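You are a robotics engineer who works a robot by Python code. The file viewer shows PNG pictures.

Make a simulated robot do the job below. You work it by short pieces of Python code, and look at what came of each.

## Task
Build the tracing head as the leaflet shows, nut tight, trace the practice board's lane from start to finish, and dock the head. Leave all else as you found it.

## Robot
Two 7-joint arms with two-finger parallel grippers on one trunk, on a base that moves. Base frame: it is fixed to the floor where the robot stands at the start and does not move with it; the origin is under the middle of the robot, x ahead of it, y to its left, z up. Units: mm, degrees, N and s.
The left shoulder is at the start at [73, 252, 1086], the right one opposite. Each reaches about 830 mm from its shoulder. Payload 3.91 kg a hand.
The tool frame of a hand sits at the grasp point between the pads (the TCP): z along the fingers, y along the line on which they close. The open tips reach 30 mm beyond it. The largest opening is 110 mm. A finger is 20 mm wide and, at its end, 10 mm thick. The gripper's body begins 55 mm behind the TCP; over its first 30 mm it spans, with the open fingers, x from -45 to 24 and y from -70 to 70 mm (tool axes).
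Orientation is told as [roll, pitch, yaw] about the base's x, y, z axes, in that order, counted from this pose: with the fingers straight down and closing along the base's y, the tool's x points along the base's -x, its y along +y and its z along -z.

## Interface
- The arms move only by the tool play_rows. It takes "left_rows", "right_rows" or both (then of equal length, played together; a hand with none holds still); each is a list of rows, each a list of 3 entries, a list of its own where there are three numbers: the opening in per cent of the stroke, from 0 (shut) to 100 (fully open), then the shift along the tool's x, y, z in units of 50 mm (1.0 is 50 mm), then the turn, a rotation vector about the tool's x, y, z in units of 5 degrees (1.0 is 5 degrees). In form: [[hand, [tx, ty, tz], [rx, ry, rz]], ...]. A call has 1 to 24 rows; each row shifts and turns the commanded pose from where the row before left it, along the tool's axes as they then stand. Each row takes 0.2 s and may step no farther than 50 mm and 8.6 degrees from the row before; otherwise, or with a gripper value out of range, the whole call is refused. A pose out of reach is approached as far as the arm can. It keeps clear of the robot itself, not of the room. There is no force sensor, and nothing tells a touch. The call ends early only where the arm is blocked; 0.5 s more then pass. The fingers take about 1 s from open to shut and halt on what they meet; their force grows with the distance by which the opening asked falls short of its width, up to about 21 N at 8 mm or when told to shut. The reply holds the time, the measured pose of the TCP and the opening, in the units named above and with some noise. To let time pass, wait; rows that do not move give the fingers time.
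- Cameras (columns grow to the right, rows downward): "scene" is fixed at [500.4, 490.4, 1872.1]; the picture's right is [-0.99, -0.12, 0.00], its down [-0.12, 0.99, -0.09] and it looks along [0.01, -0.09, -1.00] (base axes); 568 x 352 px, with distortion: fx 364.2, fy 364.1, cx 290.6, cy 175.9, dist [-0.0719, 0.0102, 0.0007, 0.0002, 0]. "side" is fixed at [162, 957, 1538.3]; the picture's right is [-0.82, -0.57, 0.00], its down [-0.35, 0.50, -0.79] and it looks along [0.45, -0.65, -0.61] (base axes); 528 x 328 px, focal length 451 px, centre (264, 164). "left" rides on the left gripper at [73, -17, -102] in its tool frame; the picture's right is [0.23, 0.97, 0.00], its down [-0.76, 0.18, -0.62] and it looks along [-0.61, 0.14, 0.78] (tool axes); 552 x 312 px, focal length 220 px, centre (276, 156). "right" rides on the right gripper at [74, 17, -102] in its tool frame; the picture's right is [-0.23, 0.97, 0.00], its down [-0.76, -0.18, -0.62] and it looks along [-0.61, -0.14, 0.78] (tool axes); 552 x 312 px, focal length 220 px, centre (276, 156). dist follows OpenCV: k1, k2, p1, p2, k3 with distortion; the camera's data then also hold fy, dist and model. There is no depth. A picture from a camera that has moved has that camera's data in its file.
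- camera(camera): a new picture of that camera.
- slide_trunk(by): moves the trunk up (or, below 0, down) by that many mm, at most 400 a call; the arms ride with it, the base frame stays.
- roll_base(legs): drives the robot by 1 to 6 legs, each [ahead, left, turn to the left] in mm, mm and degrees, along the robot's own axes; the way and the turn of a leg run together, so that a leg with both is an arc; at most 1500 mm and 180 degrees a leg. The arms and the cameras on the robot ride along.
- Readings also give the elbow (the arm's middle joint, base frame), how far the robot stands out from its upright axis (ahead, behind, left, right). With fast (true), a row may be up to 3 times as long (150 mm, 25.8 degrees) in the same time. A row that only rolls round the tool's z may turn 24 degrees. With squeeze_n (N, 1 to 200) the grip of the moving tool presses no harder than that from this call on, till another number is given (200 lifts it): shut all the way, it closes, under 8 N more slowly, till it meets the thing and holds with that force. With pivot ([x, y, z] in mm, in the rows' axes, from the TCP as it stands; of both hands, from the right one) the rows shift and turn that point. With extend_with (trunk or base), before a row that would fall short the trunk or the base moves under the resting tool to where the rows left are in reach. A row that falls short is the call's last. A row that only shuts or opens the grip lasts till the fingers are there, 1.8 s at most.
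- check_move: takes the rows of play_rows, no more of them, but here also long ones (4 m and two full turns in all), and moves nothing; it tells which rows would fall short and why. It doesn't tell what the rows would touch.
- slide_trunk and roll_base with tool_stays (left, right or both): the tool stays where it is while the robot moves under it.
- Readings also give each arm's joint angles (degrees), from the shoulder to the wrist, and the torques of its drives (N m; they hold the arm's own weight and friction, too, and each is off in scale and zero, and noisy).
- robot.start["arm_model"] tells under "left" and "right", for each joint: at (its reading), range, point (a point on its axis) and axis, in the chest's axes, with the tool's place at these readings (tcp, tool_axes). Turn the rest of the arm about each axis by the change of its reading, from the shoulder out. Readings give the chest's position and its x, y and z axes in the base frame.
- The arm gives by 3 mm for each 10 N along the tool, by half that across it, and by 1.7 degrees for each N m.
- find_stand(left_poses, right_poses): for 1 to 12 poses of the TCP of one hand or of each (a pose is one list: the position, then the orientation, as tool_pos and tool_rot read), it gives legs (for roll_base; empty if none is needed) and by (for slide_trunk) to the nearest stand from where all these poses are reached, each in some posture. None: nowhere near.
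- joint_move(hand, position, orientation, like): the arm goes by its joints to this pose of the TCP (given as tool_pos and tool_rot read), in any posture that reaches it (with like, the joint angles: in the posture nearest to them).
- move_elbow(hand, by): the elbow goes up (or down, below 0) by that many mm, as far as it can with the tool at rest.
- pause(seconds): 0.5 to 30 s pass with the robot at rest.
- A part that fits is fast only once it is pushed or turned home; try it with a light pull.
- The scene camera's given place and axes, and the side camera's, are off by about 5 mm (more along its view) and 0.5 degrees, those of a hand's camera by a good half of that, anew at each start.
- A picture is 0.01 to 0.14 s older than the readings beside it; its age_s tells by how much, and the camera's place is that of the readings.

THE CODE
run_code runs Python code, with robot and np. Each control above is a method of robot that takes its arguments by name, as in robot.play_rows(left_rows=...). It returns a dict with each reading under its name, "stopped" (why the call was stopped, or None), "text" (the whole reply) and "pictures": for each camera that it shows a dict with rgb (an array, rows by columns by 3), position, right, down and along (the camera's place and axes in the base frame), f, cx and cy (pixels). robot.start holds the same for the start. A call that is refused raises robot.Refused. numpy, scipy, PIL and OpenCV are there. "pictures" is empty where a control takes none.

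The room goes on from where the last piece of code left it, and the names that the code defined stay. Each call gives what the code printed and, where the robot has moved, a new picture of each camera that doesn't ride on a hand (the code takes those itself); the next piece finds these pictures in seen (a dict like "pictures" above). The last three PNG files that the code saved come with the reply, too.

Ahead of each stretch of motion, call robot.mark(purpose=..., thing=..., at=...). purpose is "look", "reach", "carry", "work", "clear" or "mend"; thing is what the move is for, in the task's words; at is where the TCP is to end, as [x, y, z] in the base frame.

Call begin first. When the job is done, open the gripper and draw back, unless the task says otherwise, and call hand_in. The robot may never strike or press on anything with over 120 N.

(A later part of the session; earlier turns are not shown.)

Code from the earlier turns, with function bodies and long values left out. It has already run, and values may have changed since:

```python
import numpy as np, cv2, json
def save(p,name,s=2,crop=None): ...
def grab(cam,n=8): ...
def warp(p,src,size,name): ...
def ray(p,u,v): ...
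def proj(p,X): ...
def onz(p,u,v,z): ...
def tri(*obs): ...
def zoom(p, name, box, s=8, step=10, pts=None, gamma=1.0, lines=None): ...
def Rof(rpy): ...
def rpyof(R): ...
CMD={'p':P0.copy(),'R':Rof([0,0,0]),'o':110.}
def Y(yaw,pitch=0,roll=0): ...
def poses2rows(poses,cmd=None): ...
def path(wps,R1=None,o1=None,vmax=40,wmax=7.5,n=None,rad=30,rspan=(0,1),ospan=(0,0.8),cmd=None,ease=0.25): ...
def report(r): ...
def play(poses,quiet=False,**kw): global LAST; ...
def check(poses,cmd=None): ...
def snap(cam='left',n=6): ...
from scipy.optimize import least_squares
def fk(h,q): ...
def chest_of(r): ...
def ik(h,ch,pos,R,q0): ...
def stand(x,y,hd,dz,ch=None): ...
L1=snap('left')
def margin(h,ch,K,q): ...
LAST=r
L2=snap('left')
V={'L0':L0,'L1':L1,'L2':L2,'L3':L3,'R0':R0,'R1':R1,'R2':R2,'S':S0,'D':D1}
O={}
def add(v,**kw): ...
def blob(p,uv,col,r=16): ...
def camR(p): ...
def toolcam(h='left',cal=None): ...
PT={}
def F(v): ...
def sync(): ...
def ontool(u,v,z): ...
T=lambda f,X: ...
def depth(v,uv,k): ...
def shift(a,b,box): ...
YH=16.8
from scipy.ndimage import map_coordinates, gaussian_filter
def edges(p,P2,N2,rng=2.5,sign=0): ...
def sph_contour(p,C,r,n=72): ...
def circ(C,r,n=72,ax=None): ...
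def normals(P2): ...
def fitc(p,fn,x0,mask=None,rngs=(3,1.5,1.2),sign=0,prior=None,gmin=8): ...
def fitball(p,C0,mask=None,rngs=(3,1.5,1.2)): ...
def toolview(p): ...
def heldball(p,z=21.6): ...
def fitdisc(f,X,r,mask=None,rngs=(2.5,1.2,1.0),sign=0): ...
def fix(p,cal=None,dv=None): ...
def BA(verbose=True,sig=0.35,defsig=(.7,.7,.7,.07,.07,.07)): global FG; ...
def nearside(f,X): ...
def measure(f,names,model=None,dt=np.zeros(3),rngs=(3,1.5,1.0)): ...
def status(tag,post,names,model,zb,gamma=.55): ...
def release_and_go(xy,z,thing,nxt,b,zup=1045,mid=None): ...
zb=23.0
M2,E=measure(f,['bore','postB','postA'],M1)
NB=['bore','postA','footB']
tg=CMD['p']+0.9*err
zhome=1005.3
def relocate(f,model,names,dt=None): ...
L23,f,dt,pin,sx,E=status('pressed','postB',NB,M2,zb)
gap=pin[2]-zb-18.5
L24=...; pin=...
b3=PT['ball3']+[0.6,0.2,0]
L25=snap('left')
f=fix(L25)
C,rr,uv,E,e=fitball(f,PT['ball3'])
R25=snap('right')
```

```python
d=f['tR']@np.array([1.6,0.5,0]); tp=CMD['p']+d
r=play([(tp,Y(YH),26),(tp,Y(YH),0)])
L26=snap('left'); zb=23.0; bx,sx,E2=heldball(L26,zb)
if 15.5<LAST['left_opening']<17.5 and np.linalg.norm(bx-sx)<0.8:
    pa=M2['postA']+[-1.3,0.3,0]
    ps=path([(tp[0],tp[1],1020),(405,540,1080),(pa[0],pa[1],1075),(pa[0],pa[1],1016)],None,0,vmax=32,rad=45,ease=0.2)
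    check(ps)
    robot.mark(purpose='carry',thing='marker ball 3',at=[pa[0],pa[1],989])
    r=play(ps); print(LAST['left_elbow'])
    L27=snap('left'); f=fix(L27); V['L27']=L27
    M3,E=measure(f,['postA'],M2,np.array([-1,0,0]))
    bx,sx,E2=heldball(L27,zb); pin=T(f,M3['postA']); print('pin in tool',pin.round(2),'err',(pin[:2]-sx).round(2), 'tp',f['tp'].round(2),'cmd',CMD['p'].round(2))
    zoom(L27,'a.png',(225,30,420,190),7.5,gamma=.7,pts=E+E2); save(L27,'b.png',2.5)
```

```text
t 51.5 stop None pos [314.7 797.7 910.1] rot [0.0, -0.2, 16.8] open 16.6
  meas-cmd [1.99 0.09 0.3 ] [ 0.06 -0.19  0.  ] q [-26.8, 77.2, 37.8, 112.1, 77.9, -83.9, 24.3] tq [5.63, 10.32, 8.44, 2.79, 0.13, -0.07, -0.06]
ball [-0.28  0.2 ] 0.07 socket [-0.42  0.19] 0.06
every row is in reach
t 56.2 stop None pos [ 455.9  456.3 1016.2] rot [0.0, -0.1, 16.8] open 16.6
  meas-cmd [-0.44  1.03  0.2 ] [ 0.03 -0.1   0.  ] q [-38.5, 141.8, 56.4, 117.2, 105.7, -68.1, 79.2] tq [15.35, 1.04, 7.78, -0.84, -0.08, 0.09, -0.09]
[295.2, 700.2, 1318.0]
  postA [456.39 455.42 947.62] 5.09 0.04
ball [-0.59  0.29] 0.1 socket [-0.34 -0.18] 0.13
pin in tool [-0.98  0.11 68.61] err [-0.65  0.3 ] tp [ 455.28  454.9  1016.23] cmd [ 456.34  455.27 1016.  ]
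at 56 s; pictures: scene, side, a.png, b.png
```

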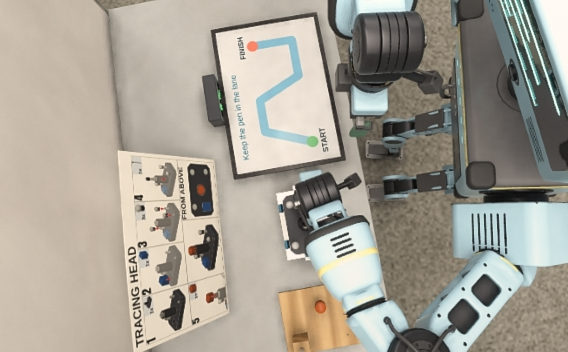

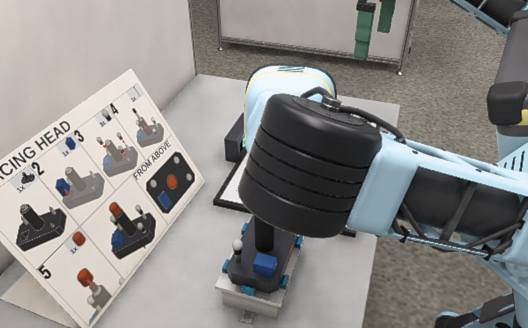

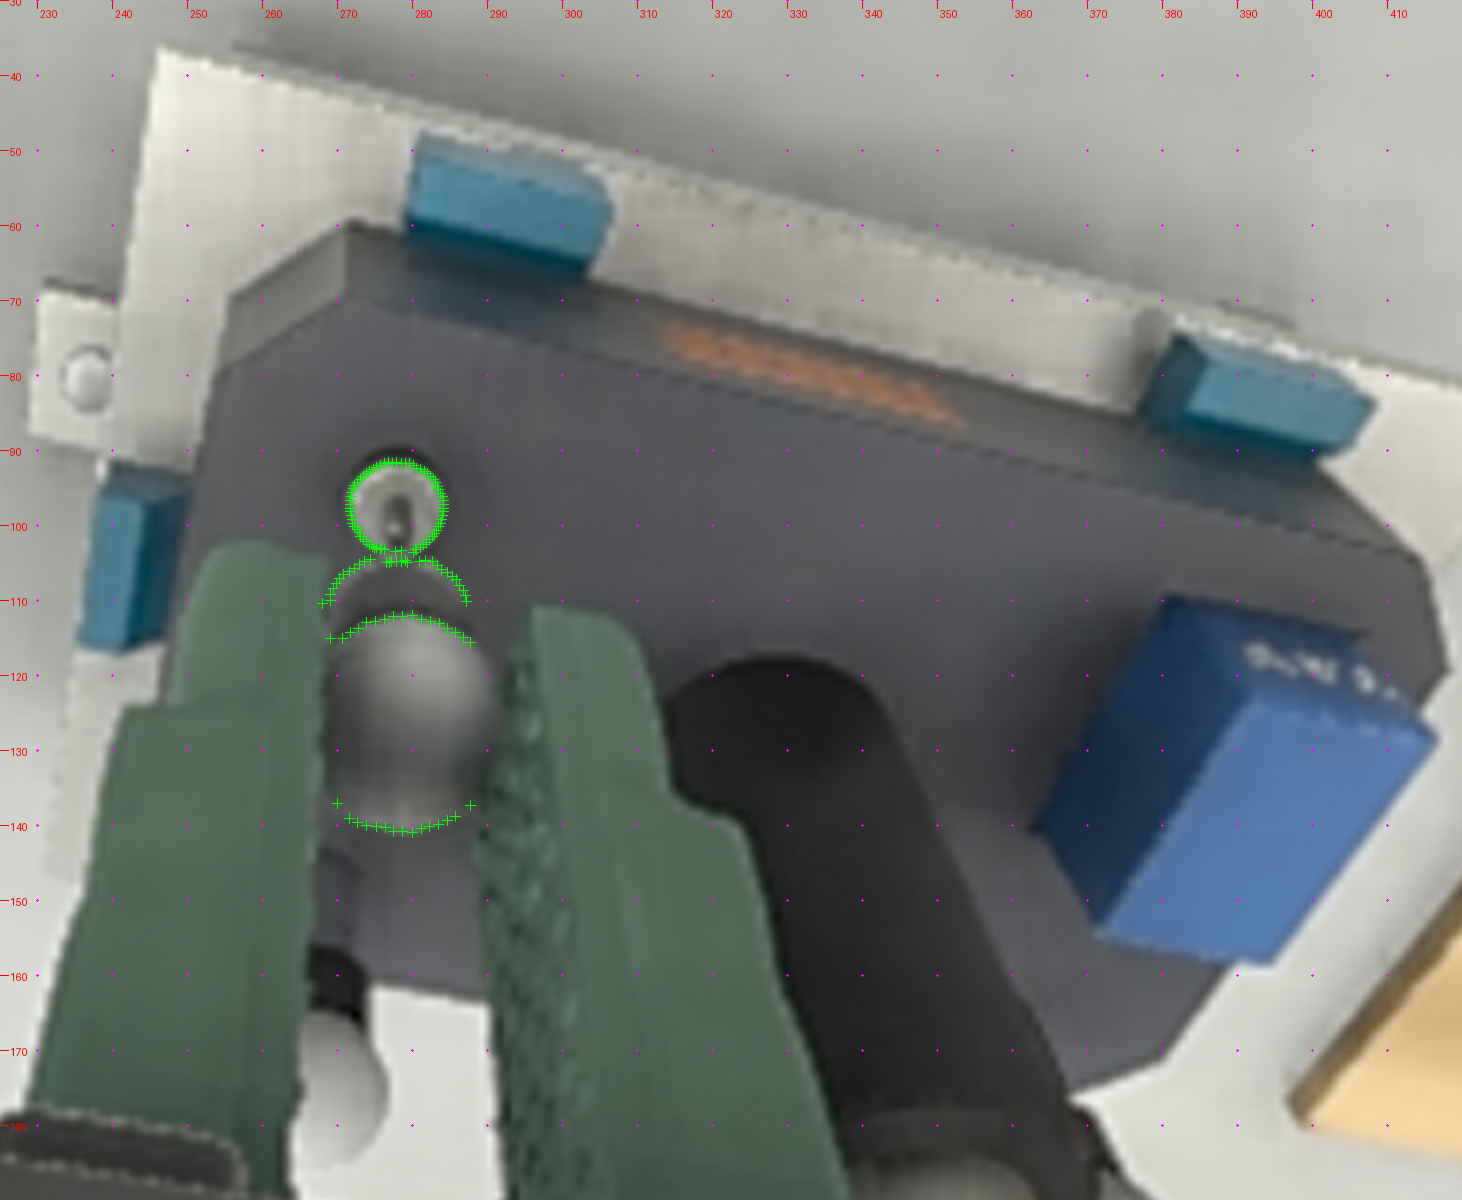

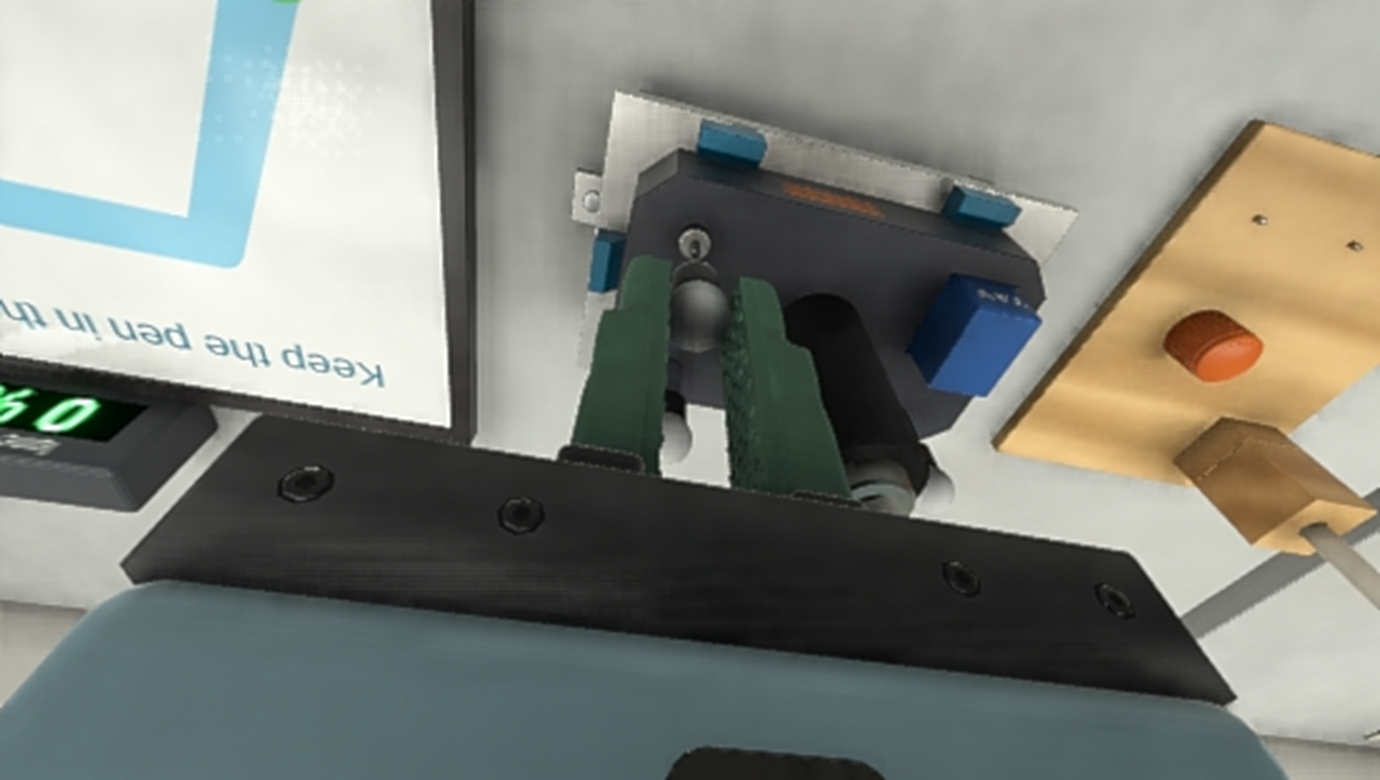

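```python
def track(fr,fn,patches,dt=np.zeros(3),hw=7):
    A=fr['rgb'].astype(np.float32); B=fn['rgb'].astype(np.float32)
    Xs=np.array([onz(fr,u,v,z) for u,v,z in patches])
    for it in range(3):
        uv=[]
        for X in Xs:
            c=proj(fn,X+dt)[0]; g=np.arange(-hw,hw+.1,.5); gu,gv=np.meshgrid(c[0]+g,c[1]+g)
            d=((gu-fn['cx'])/fn['f'])[...,None]*fn['right']+((gv-fn['cy'])/fn['f'])[...,None]*fn['down']+fn['along']
            W=fn['position']+d*((X[2]+dt[2]-fn['position'][2])/d[...,2])[...,None]-dt
            q=proj(fr,W.reshape(-1,3))
            t=np.stack([map_coordinates(A[...,k],[q[:,1]-.5,q[:,0]-.5],order=1) for k in range(3)],1); t=t-t.mean(0); t/=np.linalg.norm(t)
            def cost(s):
                b=np.stack([map_coordinates(B[...,k],[gv.ravel()+s[1]-.5,gu.ravel()+s[0]-.5],order=1) for k in range(3)],1); b=b-b.mean(0); return (b/np.linalg.norm(b)-t).ravel()
            st=min([(sx_,sy_) for sx_ in range(-3,4) for sy_ in range(-3,4)],key=lambda s:np.sum(cost(s)**2)) if it==0 else (0,0)
            s=least_squares(cost,np.array(st,float)+.01,diff_step=None,x_scale=1.); uv.append(c+s.x)
        uv=np.array(uv)
        s=least_squares(lambda d:np.r_[((proj(fn,Xs+d)-uv)/0.15).ravel(),d/2],dt,loss='soft_l1'); dt=s.x
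    print('dt',dt.round(2),'res px',(s.fun[:-3]*0.15).round(2)); return dt
f27=fix(L27); BIAS=np.array([0.6,-0.25]); sx=np.array([-0.6,0.25])
PA=[(246,36.3,914),(431,84,914),(372,154.5,964),(394.5,158.5,964),(288,56,925),(393,84,925),(326,118,942),(240,108,925)]
err=f['tR']@np.r_[pin[:2]-sx-BIAS,0]; tg=CMD['p']+0.8*err; zhome=CMD['p'][2]-(pin[2]-zb-18.5); print(tg,zhome)
r=play(path([(tg[0],tg[1],zhome+12.5)],n=4))
L28=snap('left'); f=fix(L28); dt=track(f27,f,PA); pin=T(f,M3['postA']+dt); print(pin.round(2),'err',(pin[:2]-sx).round(2),'gap',pin[2]-zb-18.5)
zoom(L28,'a.png',(245,80,315,150),12,step=5,gamma=.55,pts=proj(f,circ(M3['postA']+dt,5,16)))
```

```text
[ 457.06753269  455.58113411 1016.00272284] 988.8856935788772
t 57.2 stop None pos [ 457.5  453.6 1001. ] rot [0.0, -0.1, 16.8] open 16.6
  meas-cmd [ 0.43 -1.98 -0.39] [ 0.03 -0.1   0.  ] q [-41.1, 142.0, 56.7, 116.8, 103.4, -67.4, 80.0] tq [15.8, 1.2, 7.96, -0.73, -0.09, 0.08, -0.08]
dt [ 0.41 -0.35 -0.29] res px [-0.03 -0.06 -0.05  0.03 -0.07 -0.22  0.88  0.32  0.62  0.11 -0.13  0.04  0.06 -0.07 -0.22 -0.07]
[ 0.53  1.41 54.04] err [1.13 1.16] gap 12.537362404230663
at 57 s; pictures: scene, side, a.png
```

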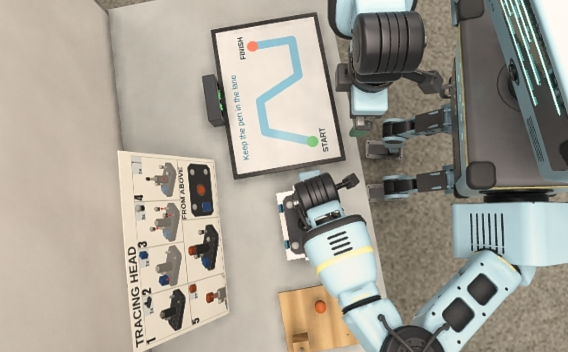

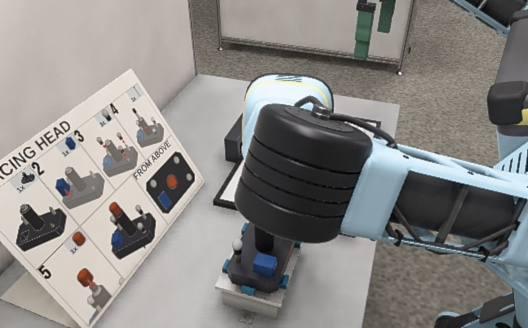

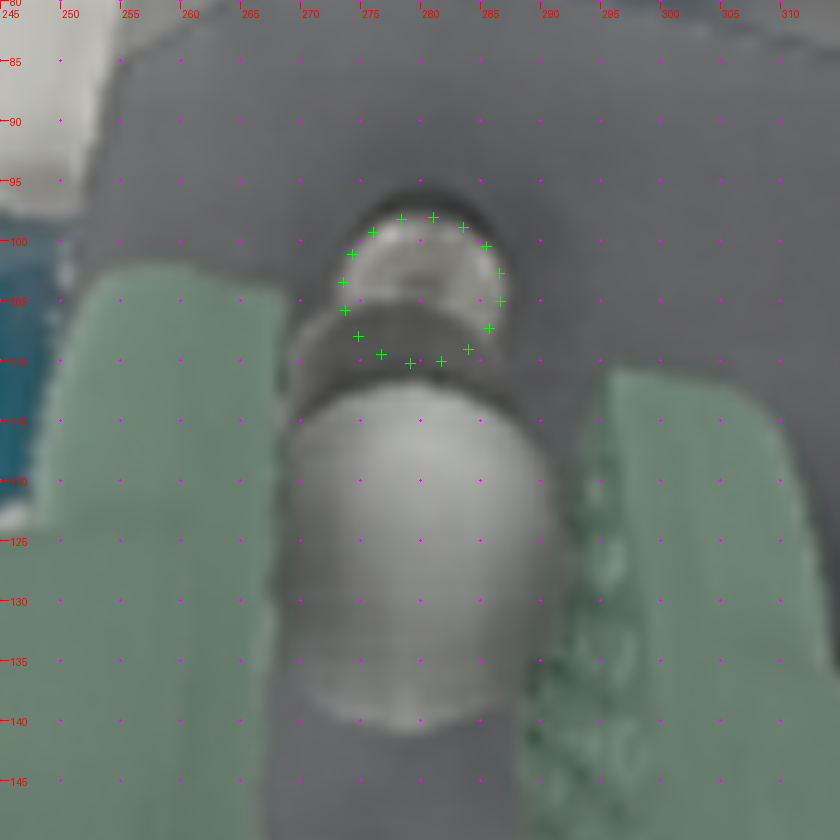

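```python
err=f['tR']@np.r_[pin[:2]-sx-BIAS,0]; tg=CMD['p']+0.85*err; zhome=CMD['p'][2]-(pin[2]-zb-18.5); print(tg,zhome)
robot.mark(purpose='work',thing='marker ball 3',at=[tg[0],tg[1],zhome])
r=play([(np.r_[tg[:2],zhome+h],Y(YH),0) for h in(11.7,10.5,8,5.5,4)])
def statusA(tag):
    p=snap('left'); f=fix(p); dt=track(f27,f,PA); pin=T(f,M3['postA']+dt); bx,s2,_=heldball(p,zb); print(tag,pin.round(2),'err',(pin[:2]-sx).round(2),'gap',round(pin[2]-zb-18.5,2)); return p,pin[2]-zb-18.5
L29,gap=statusA('half')
zoom(L29,'a.png',(245,80,315,150),12,step=5,gamma=.55)
```

```text
[ 456.29429537  456.59611527 1001.38610546] 988.8483311746465
t 58.7 stop None pos [456.8 456.1 992.4] rot [0.0, -0.1, 16.8] open 16.6
  meas-cmd [ 0.51 -0.5  -0.45] [ 0.03 -0.1   0.  ] q [-41.9, 142.1, 56.0, 116.9, 102.5, -66.5, 80.3] tq [16.23, 0.65, 7.93, -0.27, -0.23, 0.17, -0.03]
dt [ 0.18 -0.48 -0.32] res px [ 0.28  0.03 -0.05  0.07 -0.05 -0.28  4.23  0.4  -0.21 -0.26 -0.16  0.03  0.44 -0.21 -0.14  3.47]
ball [-0.54  0.28] 0.15 socket [-1.23 -0.18] 0.16
half [ 0.29  0.31 44.85] err [0.89 0.06] gap 3.35
at 59 s; pictures: scene, side, a.png
```

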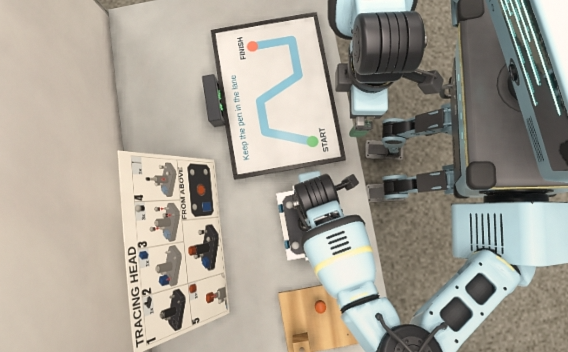

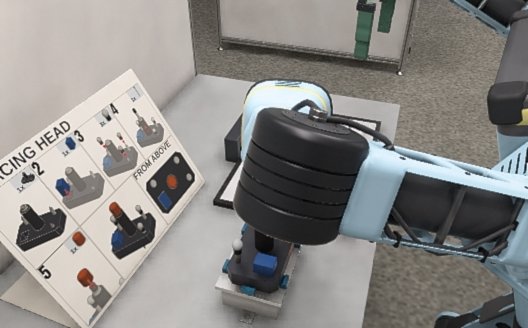

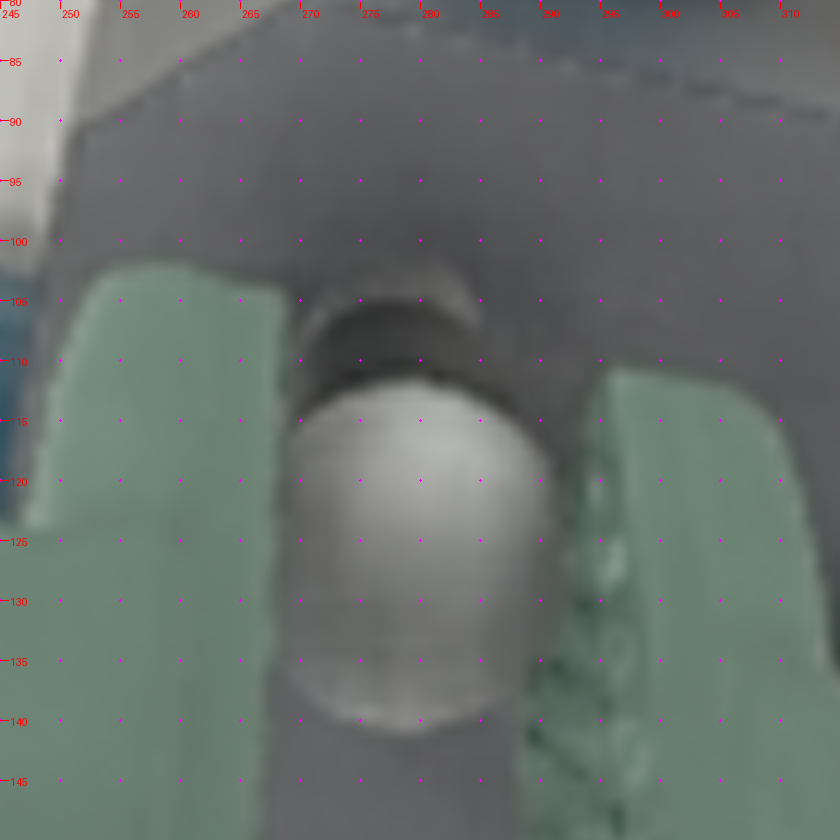

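```python
zhome=989.4
PA=[(246,36.3,914),(431,84,914),(372,154.5,964),(288,56,925),(393,84,925),(326,118,942)]
r=play([(np.r_[tg[:2],zhome+h],Y(YH),0) for h in(0.5,-2,-4.5,-6)])
L30,gap=statusA('pressed')
zoom(L30,'b.png',(225,30,420,190),6,gamma=.7)
if abs(gap)<1.3:
    r=play([(np.r_[tg[:2],zhome+h],Y(YH),0) for h in(-2,1,2.6)])
    L31,gap=statusA('pulled')
    for n_,box in dict(label=(312,80,365,105),corner=(250,72,285,96),column=(312,122,350,140),dock=(236,38,256,56),guide=(278,55,312,70)).items(): print(n_,shift(L30,L31,box))
    zoom(L31,'a.png',(225,30,420,190),6,gamma=.7)
```

```text
t 59.7 stop None pos [457.3 455.5 989.6] rot [0.1, -0.4, 16.7] open 16.6
  meas-cmd [ 1.01 -1.1   6.2 ] [ 0.21 -0.35 -0.1 ] q [-42.2, 142.3, 55.6, 116.8, 101.9, -66.0, 80.6] tq [10.3, 2.22, 4.63, 0.17, -0.09, 0.78, -0.1]
dt [ 0.05 -0.3   0.34] res px [-0.45  0.05  0.22  0.15 -0.39 -0.24  0.09 -0.01 -0.    0.14  0.13 -0.19]
ball [-0.64  0.33] 0.16 socket [-0.77  0.25] 0.09
pressed [ 0.53  0.17 41.6 ] err [ 1.13 -0.08] gap 0.1
t 60.6 stop None pos [457.1 456.1 992.1] rot [-0.1, -0.1, 16.7] open 16.6
  meas-cmd [ 0.81 -0.5   0.1 ] [-0.07 -0.12 -0.1 ] q [-41.7, 141.9, 55.6, 117.0, 102.4, -66.1, 80.1] tq [16.98, 0.38, 8.82, -0.56, 0.02, -0.09, -0.09]
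dt [-0.38 -0.53  2.33] res px [-0.    0.06  0.08  0.33 -0.17 -0.18 -0.41 -0.07  0.08  0.38  0.34 -0.5 ]
ball [-0.66  0.32] 0.15 socket [-0.7   0.12] 0.1
pulled [ 0.86 -0.16 41.89] err [ 1.46 -0.41] gap 0.39
label (array([ 0.41, -0.1 ]), 0.993)
corner (array([-0.1 , -0.13]), 0.995)
column (array([-0.05, -0.06]), 0.994)
dock (array([-0.46, -0.63]), 0.984)
guide (array([-0.72, -0.66]), 0.95)
at 61 s; pictures: scene, side, b.png, a.png
```

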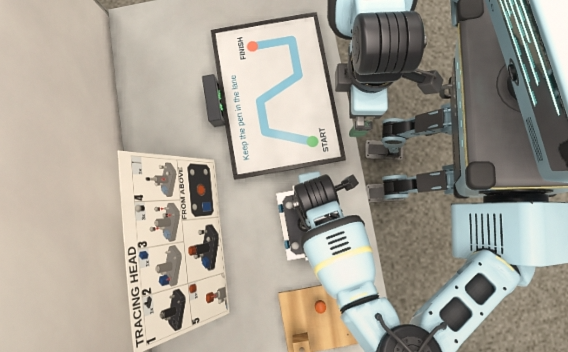

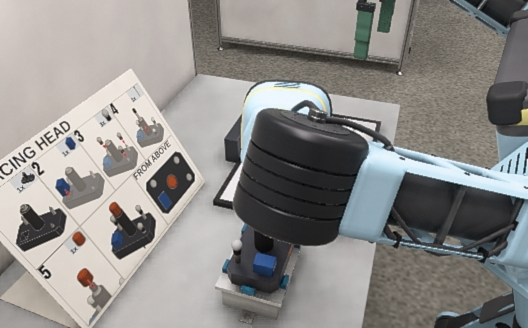

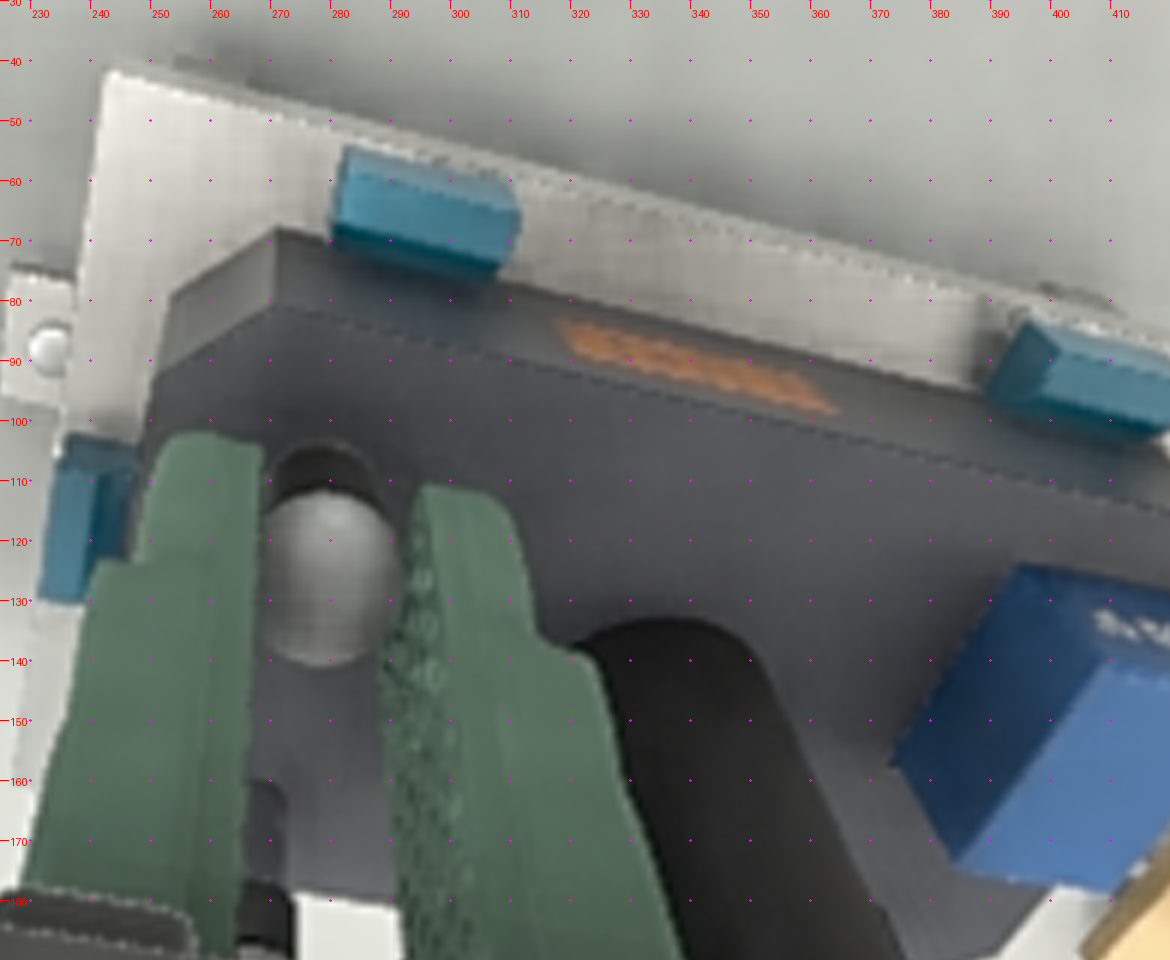

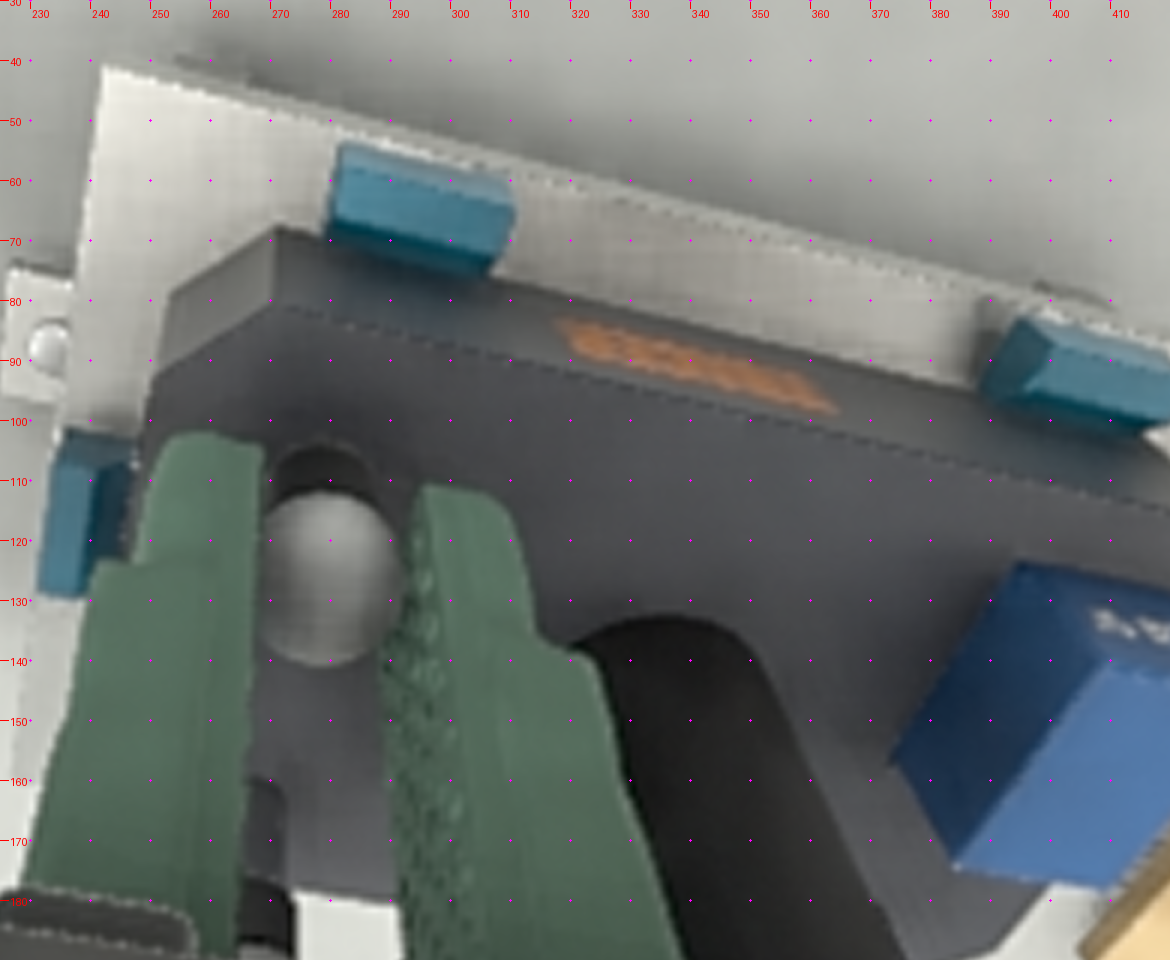

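```python
print('cap low',tri((F('L1'),484.6,154.4),(F('L2'),323.0,126.8)),'top',PT['pentop'])
print('hole',tri((F('L1'),450.3,125.3),(F('L2'),314.7,99.2),(F('L13'),489,158)), (PT['hold2']+PT['hold3'])/2)
print('seam',depth('L13',(461.7,121.2),'holdb1'))
pt=PT['pentop']; 
pts=lambda f: list(proj(f,circ(pt,5.5,12)))+list(proj(f,circ(pt-[0,0,14],5.5,12)))
zoom(L1,'a.png',(470,140,505,170),25,step=5,gamma=.5,pts=pts(F('L1'))); zoom(L2,'b.png',(305,112,340,142),25,step=5,gamma=.5,pts=pts(F('L2')))
cm=dict(p=np.r_[tg[:2],989.6],R=Y(YH),o=27)
check([(cm['p'],Y(YH),27),((457,456,1090),Y(YH),27),((440,640,1110),Y(YH),27),((pt[0],pt[1],1110),Y(YH),27),((pt[0],pt[1],1059),Y(YH),27),((pt[0],pt[1],1135),Y(YH),27),((450,700,1200),Y(YH),27),((467,514,1225),Y(YH),27),((467,514,1060),Y(YH),27)])
```

```text
cap low (array([ 436. ,  828.9, 1026.9]), [0.1, 0.1]) top [ 434.04541401  827.01585853 1044.17853543]
hole (array([435. , 828.5, 934.4]), [1.0, 1.1, 0.6]) [435.0100372  827.96457324 933.11286305]
seam [422.7 803.1 889.3]
every row is in reach
at 61 s; pictures: scene, side, a.png, b.png
```

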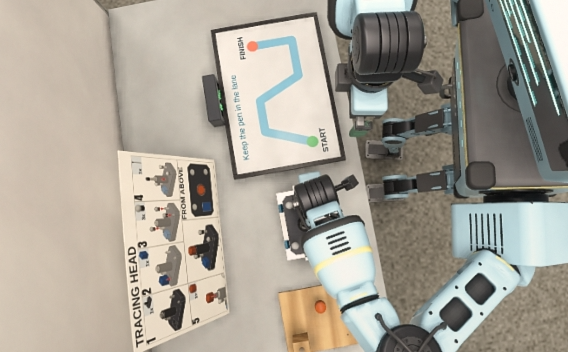

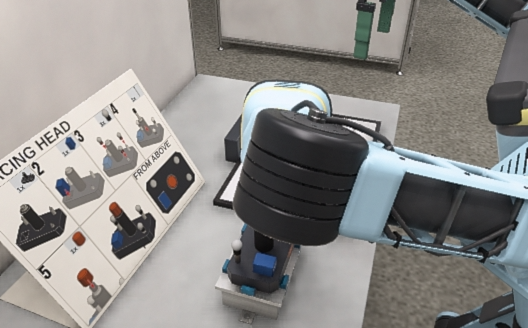

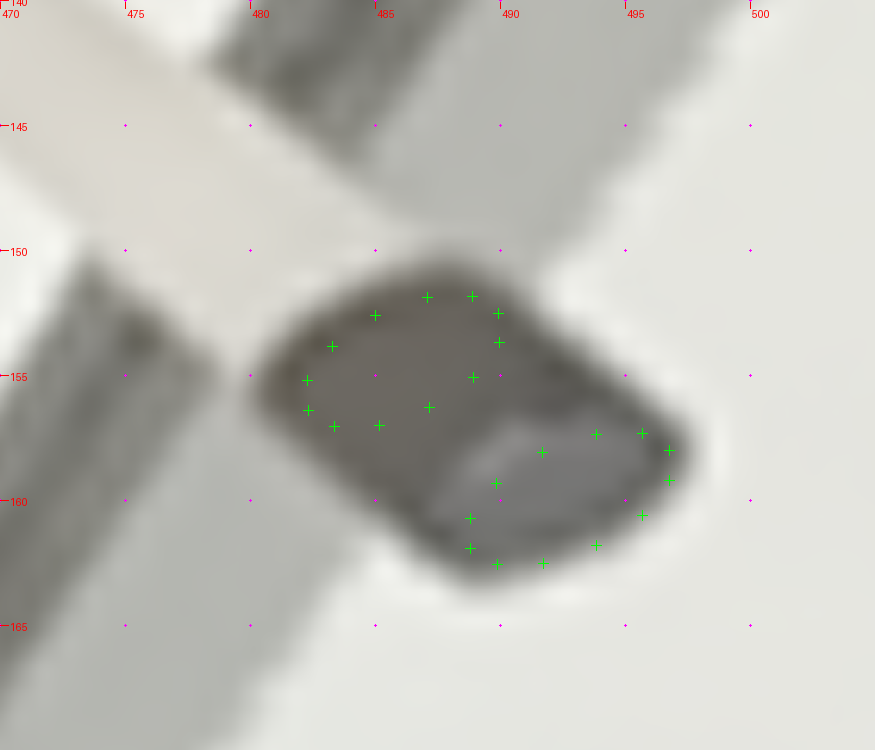

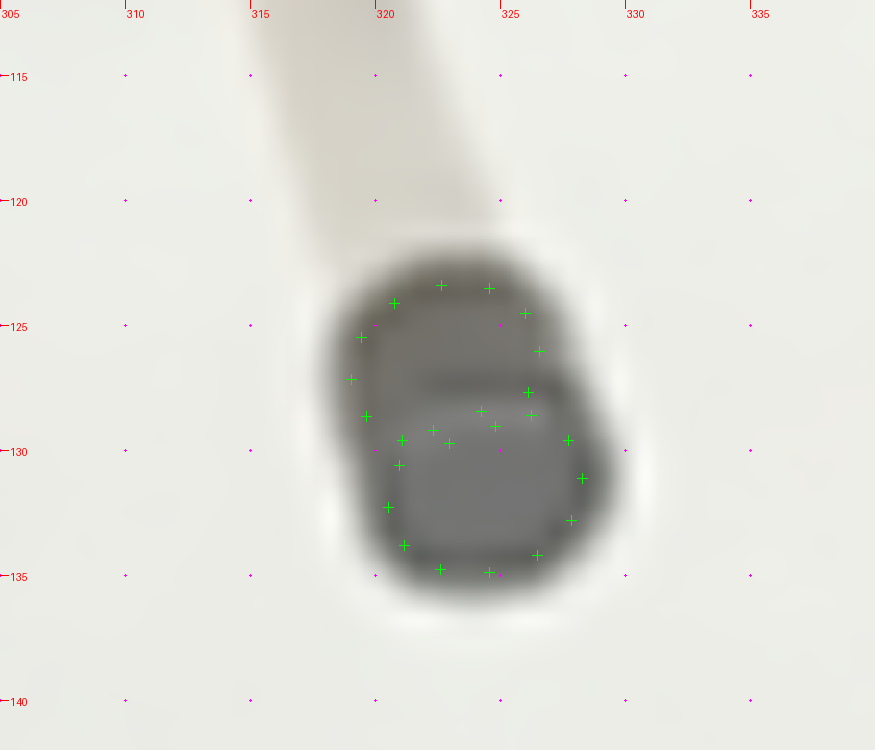

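```python
robot.mark(purpose='clear',thing='marker ball 3',at=[tg[0],tg[1],1020])
play([(np.r_[tg[:2],989.6],Y(YH),27),(np.r_[tg[:2],989.6],Y(YH),27)],quiet=True)
pg=np.array([434.8,827.6,1060.5])
ps=path([np.r_[tg[:2],1105],(pg[0],pg[1],1120),pg],None,34,vmax=32,rad=40,ospan=(0.3,0.7),ease=0.2)
for q,_,_ in ps:
    if np.linalg.norm(q[:2]-PT['bore'][:2])<65 or np.linalg.norm(q[:2]-pg[:2])<70: print(q.round(0))
robot.mark(purpose='reach',thing='pen',at=list(pg))
r=play(ps); print(LAST['left_elbow'])
L32=snap('left'); f=fix(L32); V['L32']=L32
pts=list(proj(f,circ([434.8,827.6,1043.5],7,12)))+list(proj(f,circ([434.8,827.6,1028],7,12)))+list(proj(f,circ([435,828,933.1],5.3,12)))
zoom(L32,'a.png',(230,30,330,150),10,step=5,gamma=.7,pts=pts); save(L32,'b.png',2.5)
R32=snap('right'); zoom(R32,'c.png',(330,0,460,95),9,gamma=0.7)
```

```text
[456. 457. 993.]
[ 456.  457. 1004.]
[ 456.  457. 1023.]
[ 456.  457. 1048.]
[ 456.  458. 1079.]
[ 455.  476. 1102.]
[ 453.  506. 1107.]
[ 452.  537. 1108.]
[ 450.  568. 1109.]
[ 437.  782. 1118.]
[ 436.  812. 1114.]
[ 435.  826. 1093.]
[ 435.  828. 1075.]
[ 435.  828. 1064.]
[ 435.  828. 1060.]
t 65.9 stop None pos [ 433.3  827.3 1062.3] rot [0.3, 0.0, 17.0] open 34.3
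  meas-cmd [-1.5 -0.3  1.8] [0.29 0.09 0.2 ] q [-28.6, 104.4, 49.8, 87.7, 99.2, -90.1, 19.1] tq [11.65, 9.16, 8.96, 0.42, -0.06, 0.07, -0.03]
[126.9, 807.4, 1248.9]
at 66 s; pictures: scene, side, a.png, b.png, c.png
```

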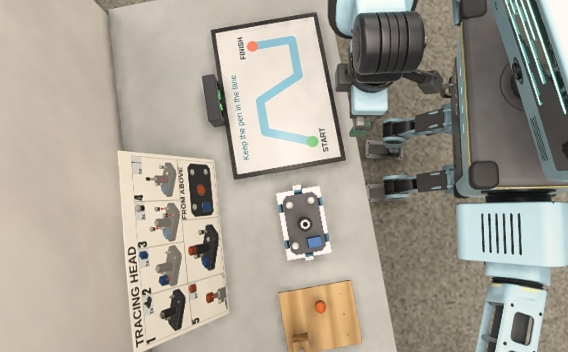

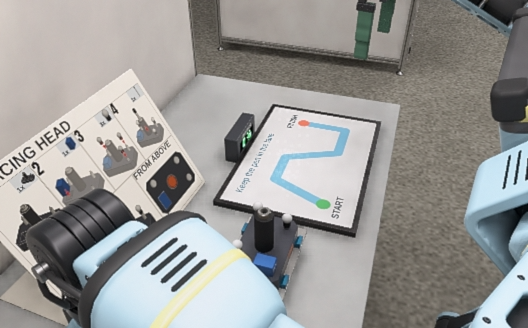

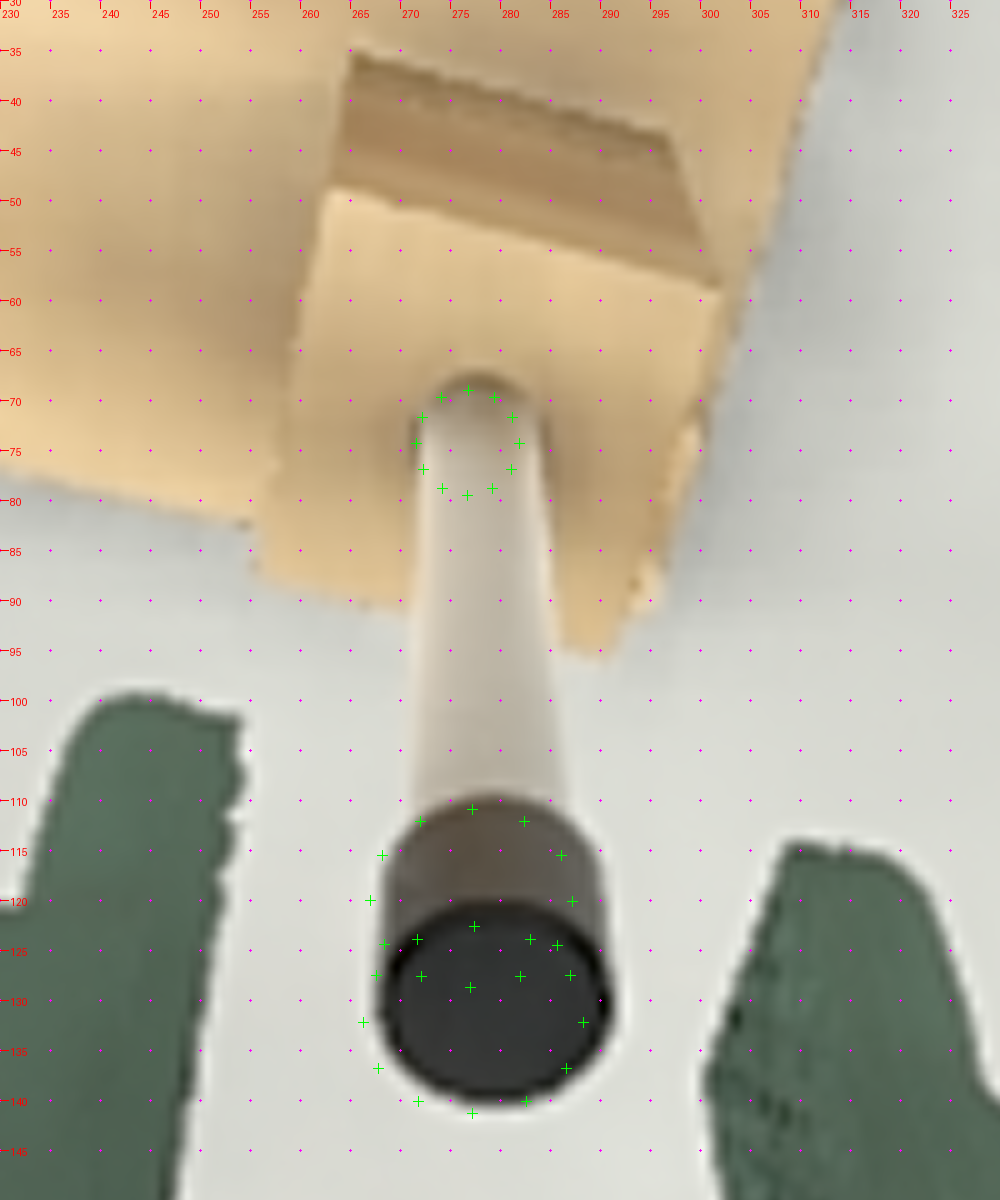

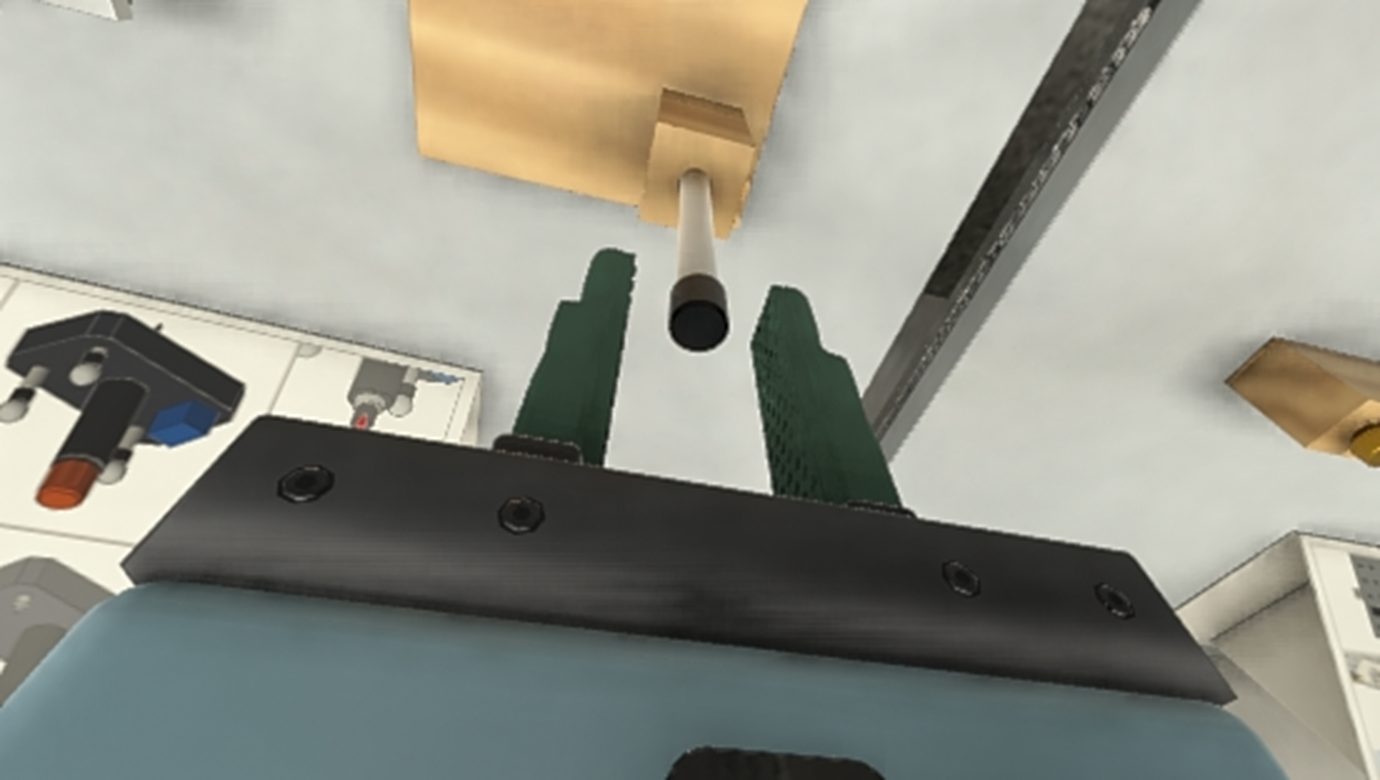

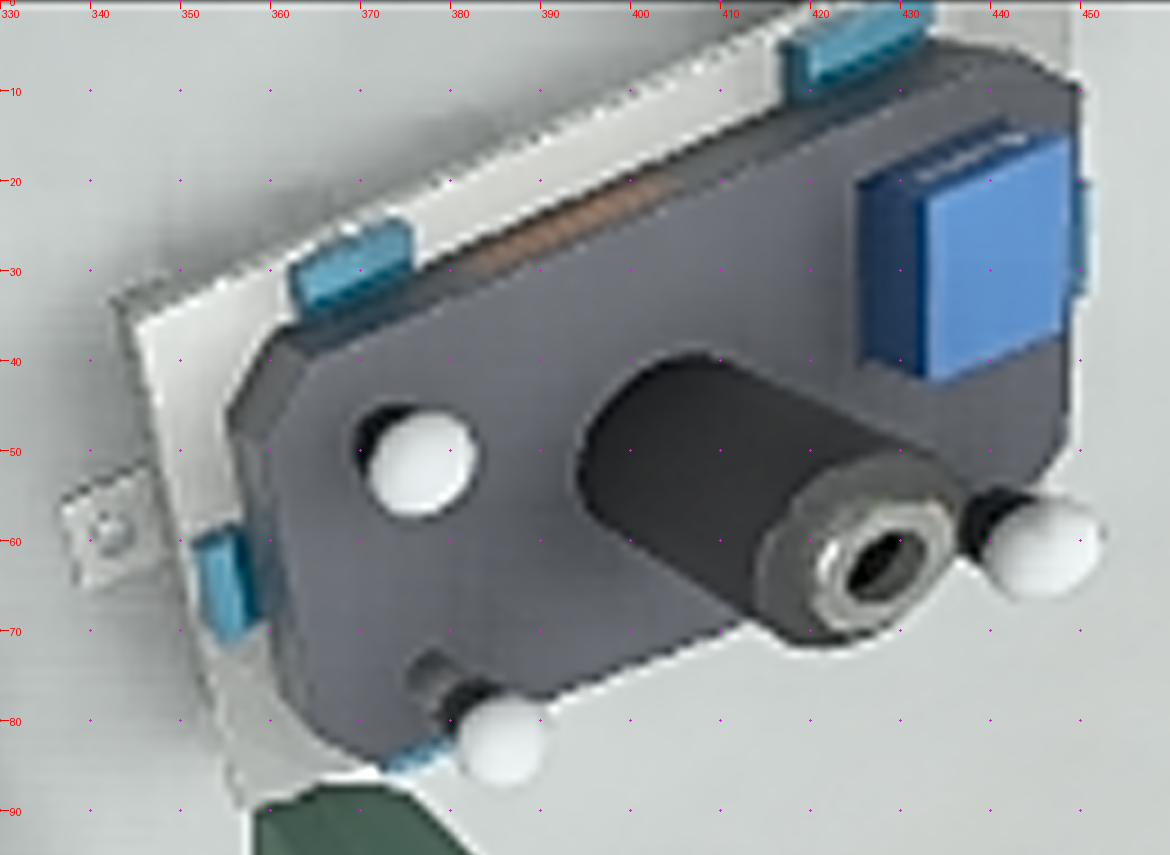

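```python
add('L32',pentop=(279.4,130.3),hold1=(262.3,48.5),hold3=(302.3,58.9),holdb1=(265.3,35.3),holdb3=(296.8,43.3),hold2=(255.3,87),tray4=(168,61.6))
BA(False,defsig=(.8,.8,.8,.07,.07,.07)); f=F('L32')
print({k:PT[k].round(1) for k in('pentop','hold1','hold2','hold3','bore','nut','ball1','pk1')})
C,rr,E,e=fitdisc(f,PT['pentop'],7.2,sign=1); print('cap top',C.round(2),rr,T(f,C).round(2))
x,E2,e=fitc(f,lambda y:circ([C[0],C[1],y[0]],rr),[1029.],mask=lambda P,N:N[:,1]<-0.5,sign=1); print('cap low z',x)
H=(PT['hold2']+PT['hold3'])/2; print('hole',T(f,H).round(2))
capT=T(f,C)
d=f['tR']@np.array([capT[0]+0.3,capT[1]-0.3,0]); tp=CMD['p']+d+[0,0,17.6-capT[2]]; print(tp)
r=play([(tp,Y(YH),23),(tp,Y(YH),0)])
L33=snap('left'); zoom(L33,'a.png',(230,30,330,150),10,step=5,gamma=.7)
```

```text
left [-1.92 -1.37  1.67  0.09 -0.1  -0.19] +- [0.5  0.29 1.11 0.08 0.11 0.09] finger [ 9.46  0.82 29.77] rms 0.52
resid D dk2 [-0.4 -0.9]
{'pentop': array([ 434. ,  827.5, 1043.7]), 'hold1': array([421.5, 803.1, 933.6]), 'hold2': array([459.3, 814.4, 933.2]), 'hold3': array([410.4, 841.5, 932.9]), 'bore': array([ 466.7,  513.8, 1025.6]), 'nut': array([395.4, 728.7, 893.5]), 'ball1': array([345.6, 691.9, 886.9]), 'pk1': array([423.6, 539.3, 942. ])}
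cap top [ 434.14  827.74 1043.71] 7.741915526417388 [-1.05  0.89 19.01]
cap low z [1029.83670661]
hole [ -1.44   0.48 129.63]
[ 435.34062016  828.38473956 1059.09301797]
t 66.6 stop None pos [ 434.7  828.3 1061.9] rot [0.2, 0.0, 17.0] open 14.6
  meas-cmd [-0.64 -0.08  2.81] [0.19 0.06 0.2 ] q [-32.2, 104.0, 53.8, 87.2, 98.3, -90.7, 19.0] tq [11.91, 8.73, 8.26, 0.53, -0.15, -0.03, -0.06]
at 67 s; pictures: scene, side, a.png
```

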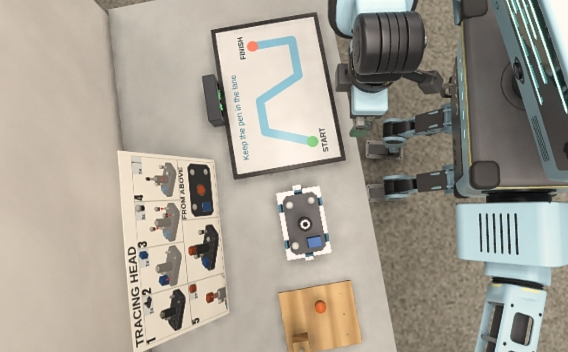

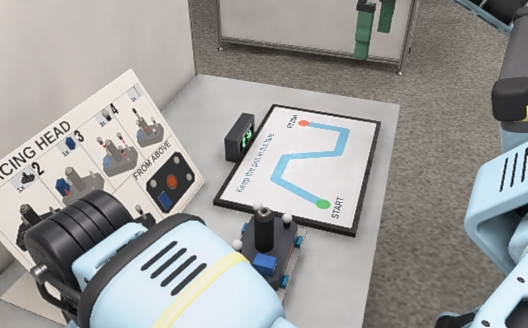

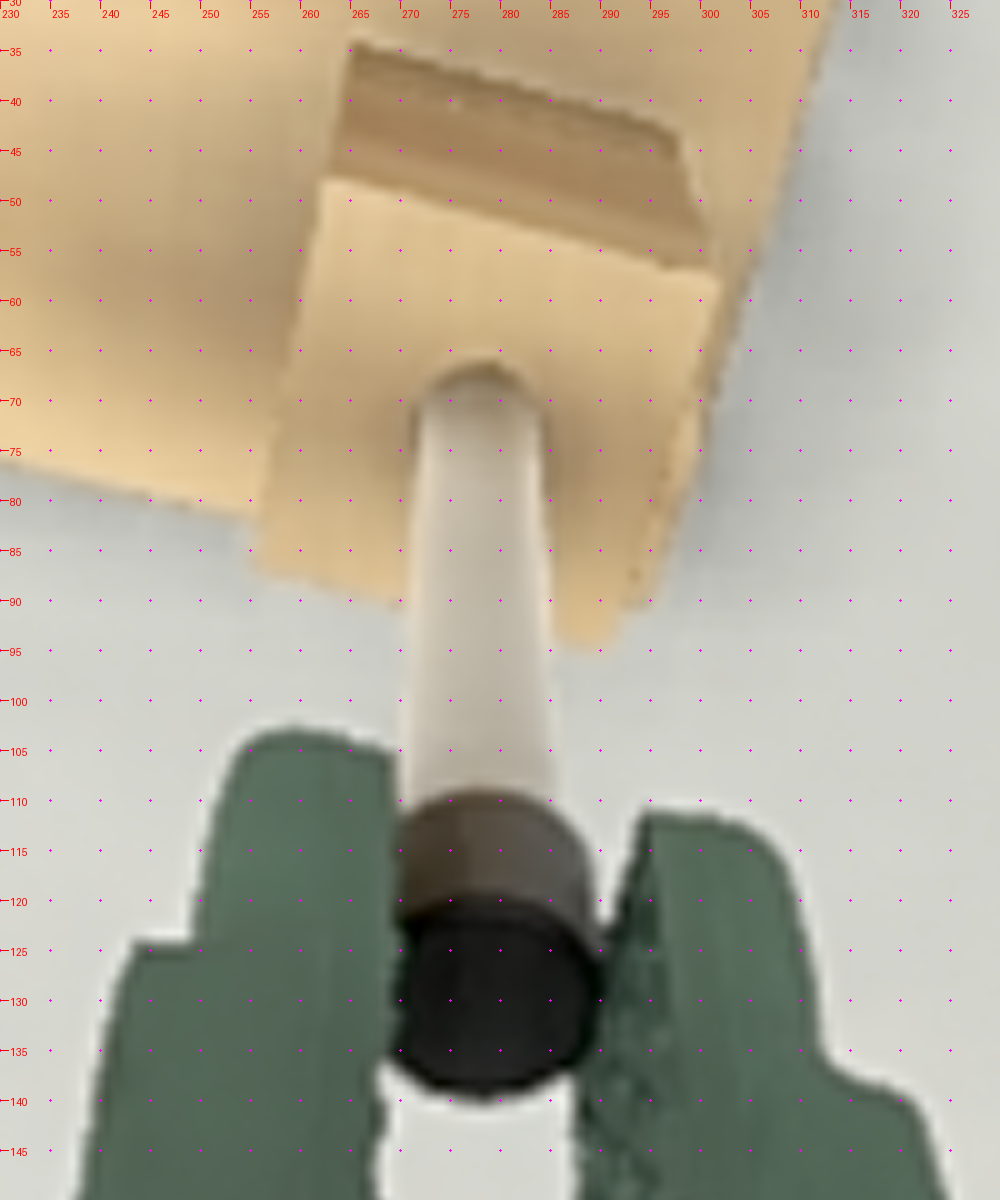

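```python
ps=path([(tp[0],tp[1],1172),(454,650,1232),(466.3,514.2,1230)],None,0,vmax=30,rad=30,ease=0.2)
check(ps)
robot.mark(purpose='carry',thing='pen',at=[466.5,514,1058])
r=play(ps); print(LAST['left_elbow'])
L34=snap('left'); f=fix(L34); V['L34']=L34; R34=snap('right'); D34=snap('side')
zoom(L34,'a.png',(240,20,320,145),10,step=5,gamma=.7,pts=proj(f,circ(PT['bore'],6.2,12)))
zoom(R34,'b.png',(380,0,552,200),7,gamma=0.8); zoom(D34,'c.png',(215,100,320,260),8,gamma=0.8)
```

```text
every row is in reach
t 70.7 stop None pos [ 464.8  514.  1230.3] rot [0.3, 0.0, 17.0] open 14.6
  meas-cmd [-1.5 -0.2  0.3] [0.29 0.09 0.2 ] q [-21.4, 137.1, 65.7, 100.4, 124.5, -94.9, 61.9] tq [13.98, 3.5, 7.67, -2.6, 0.03, 0.11, -0.08]
[230.8, 710.4, 1378.6]
at 71 s; pictures: scene, side, a.png, b.png, c.png
```

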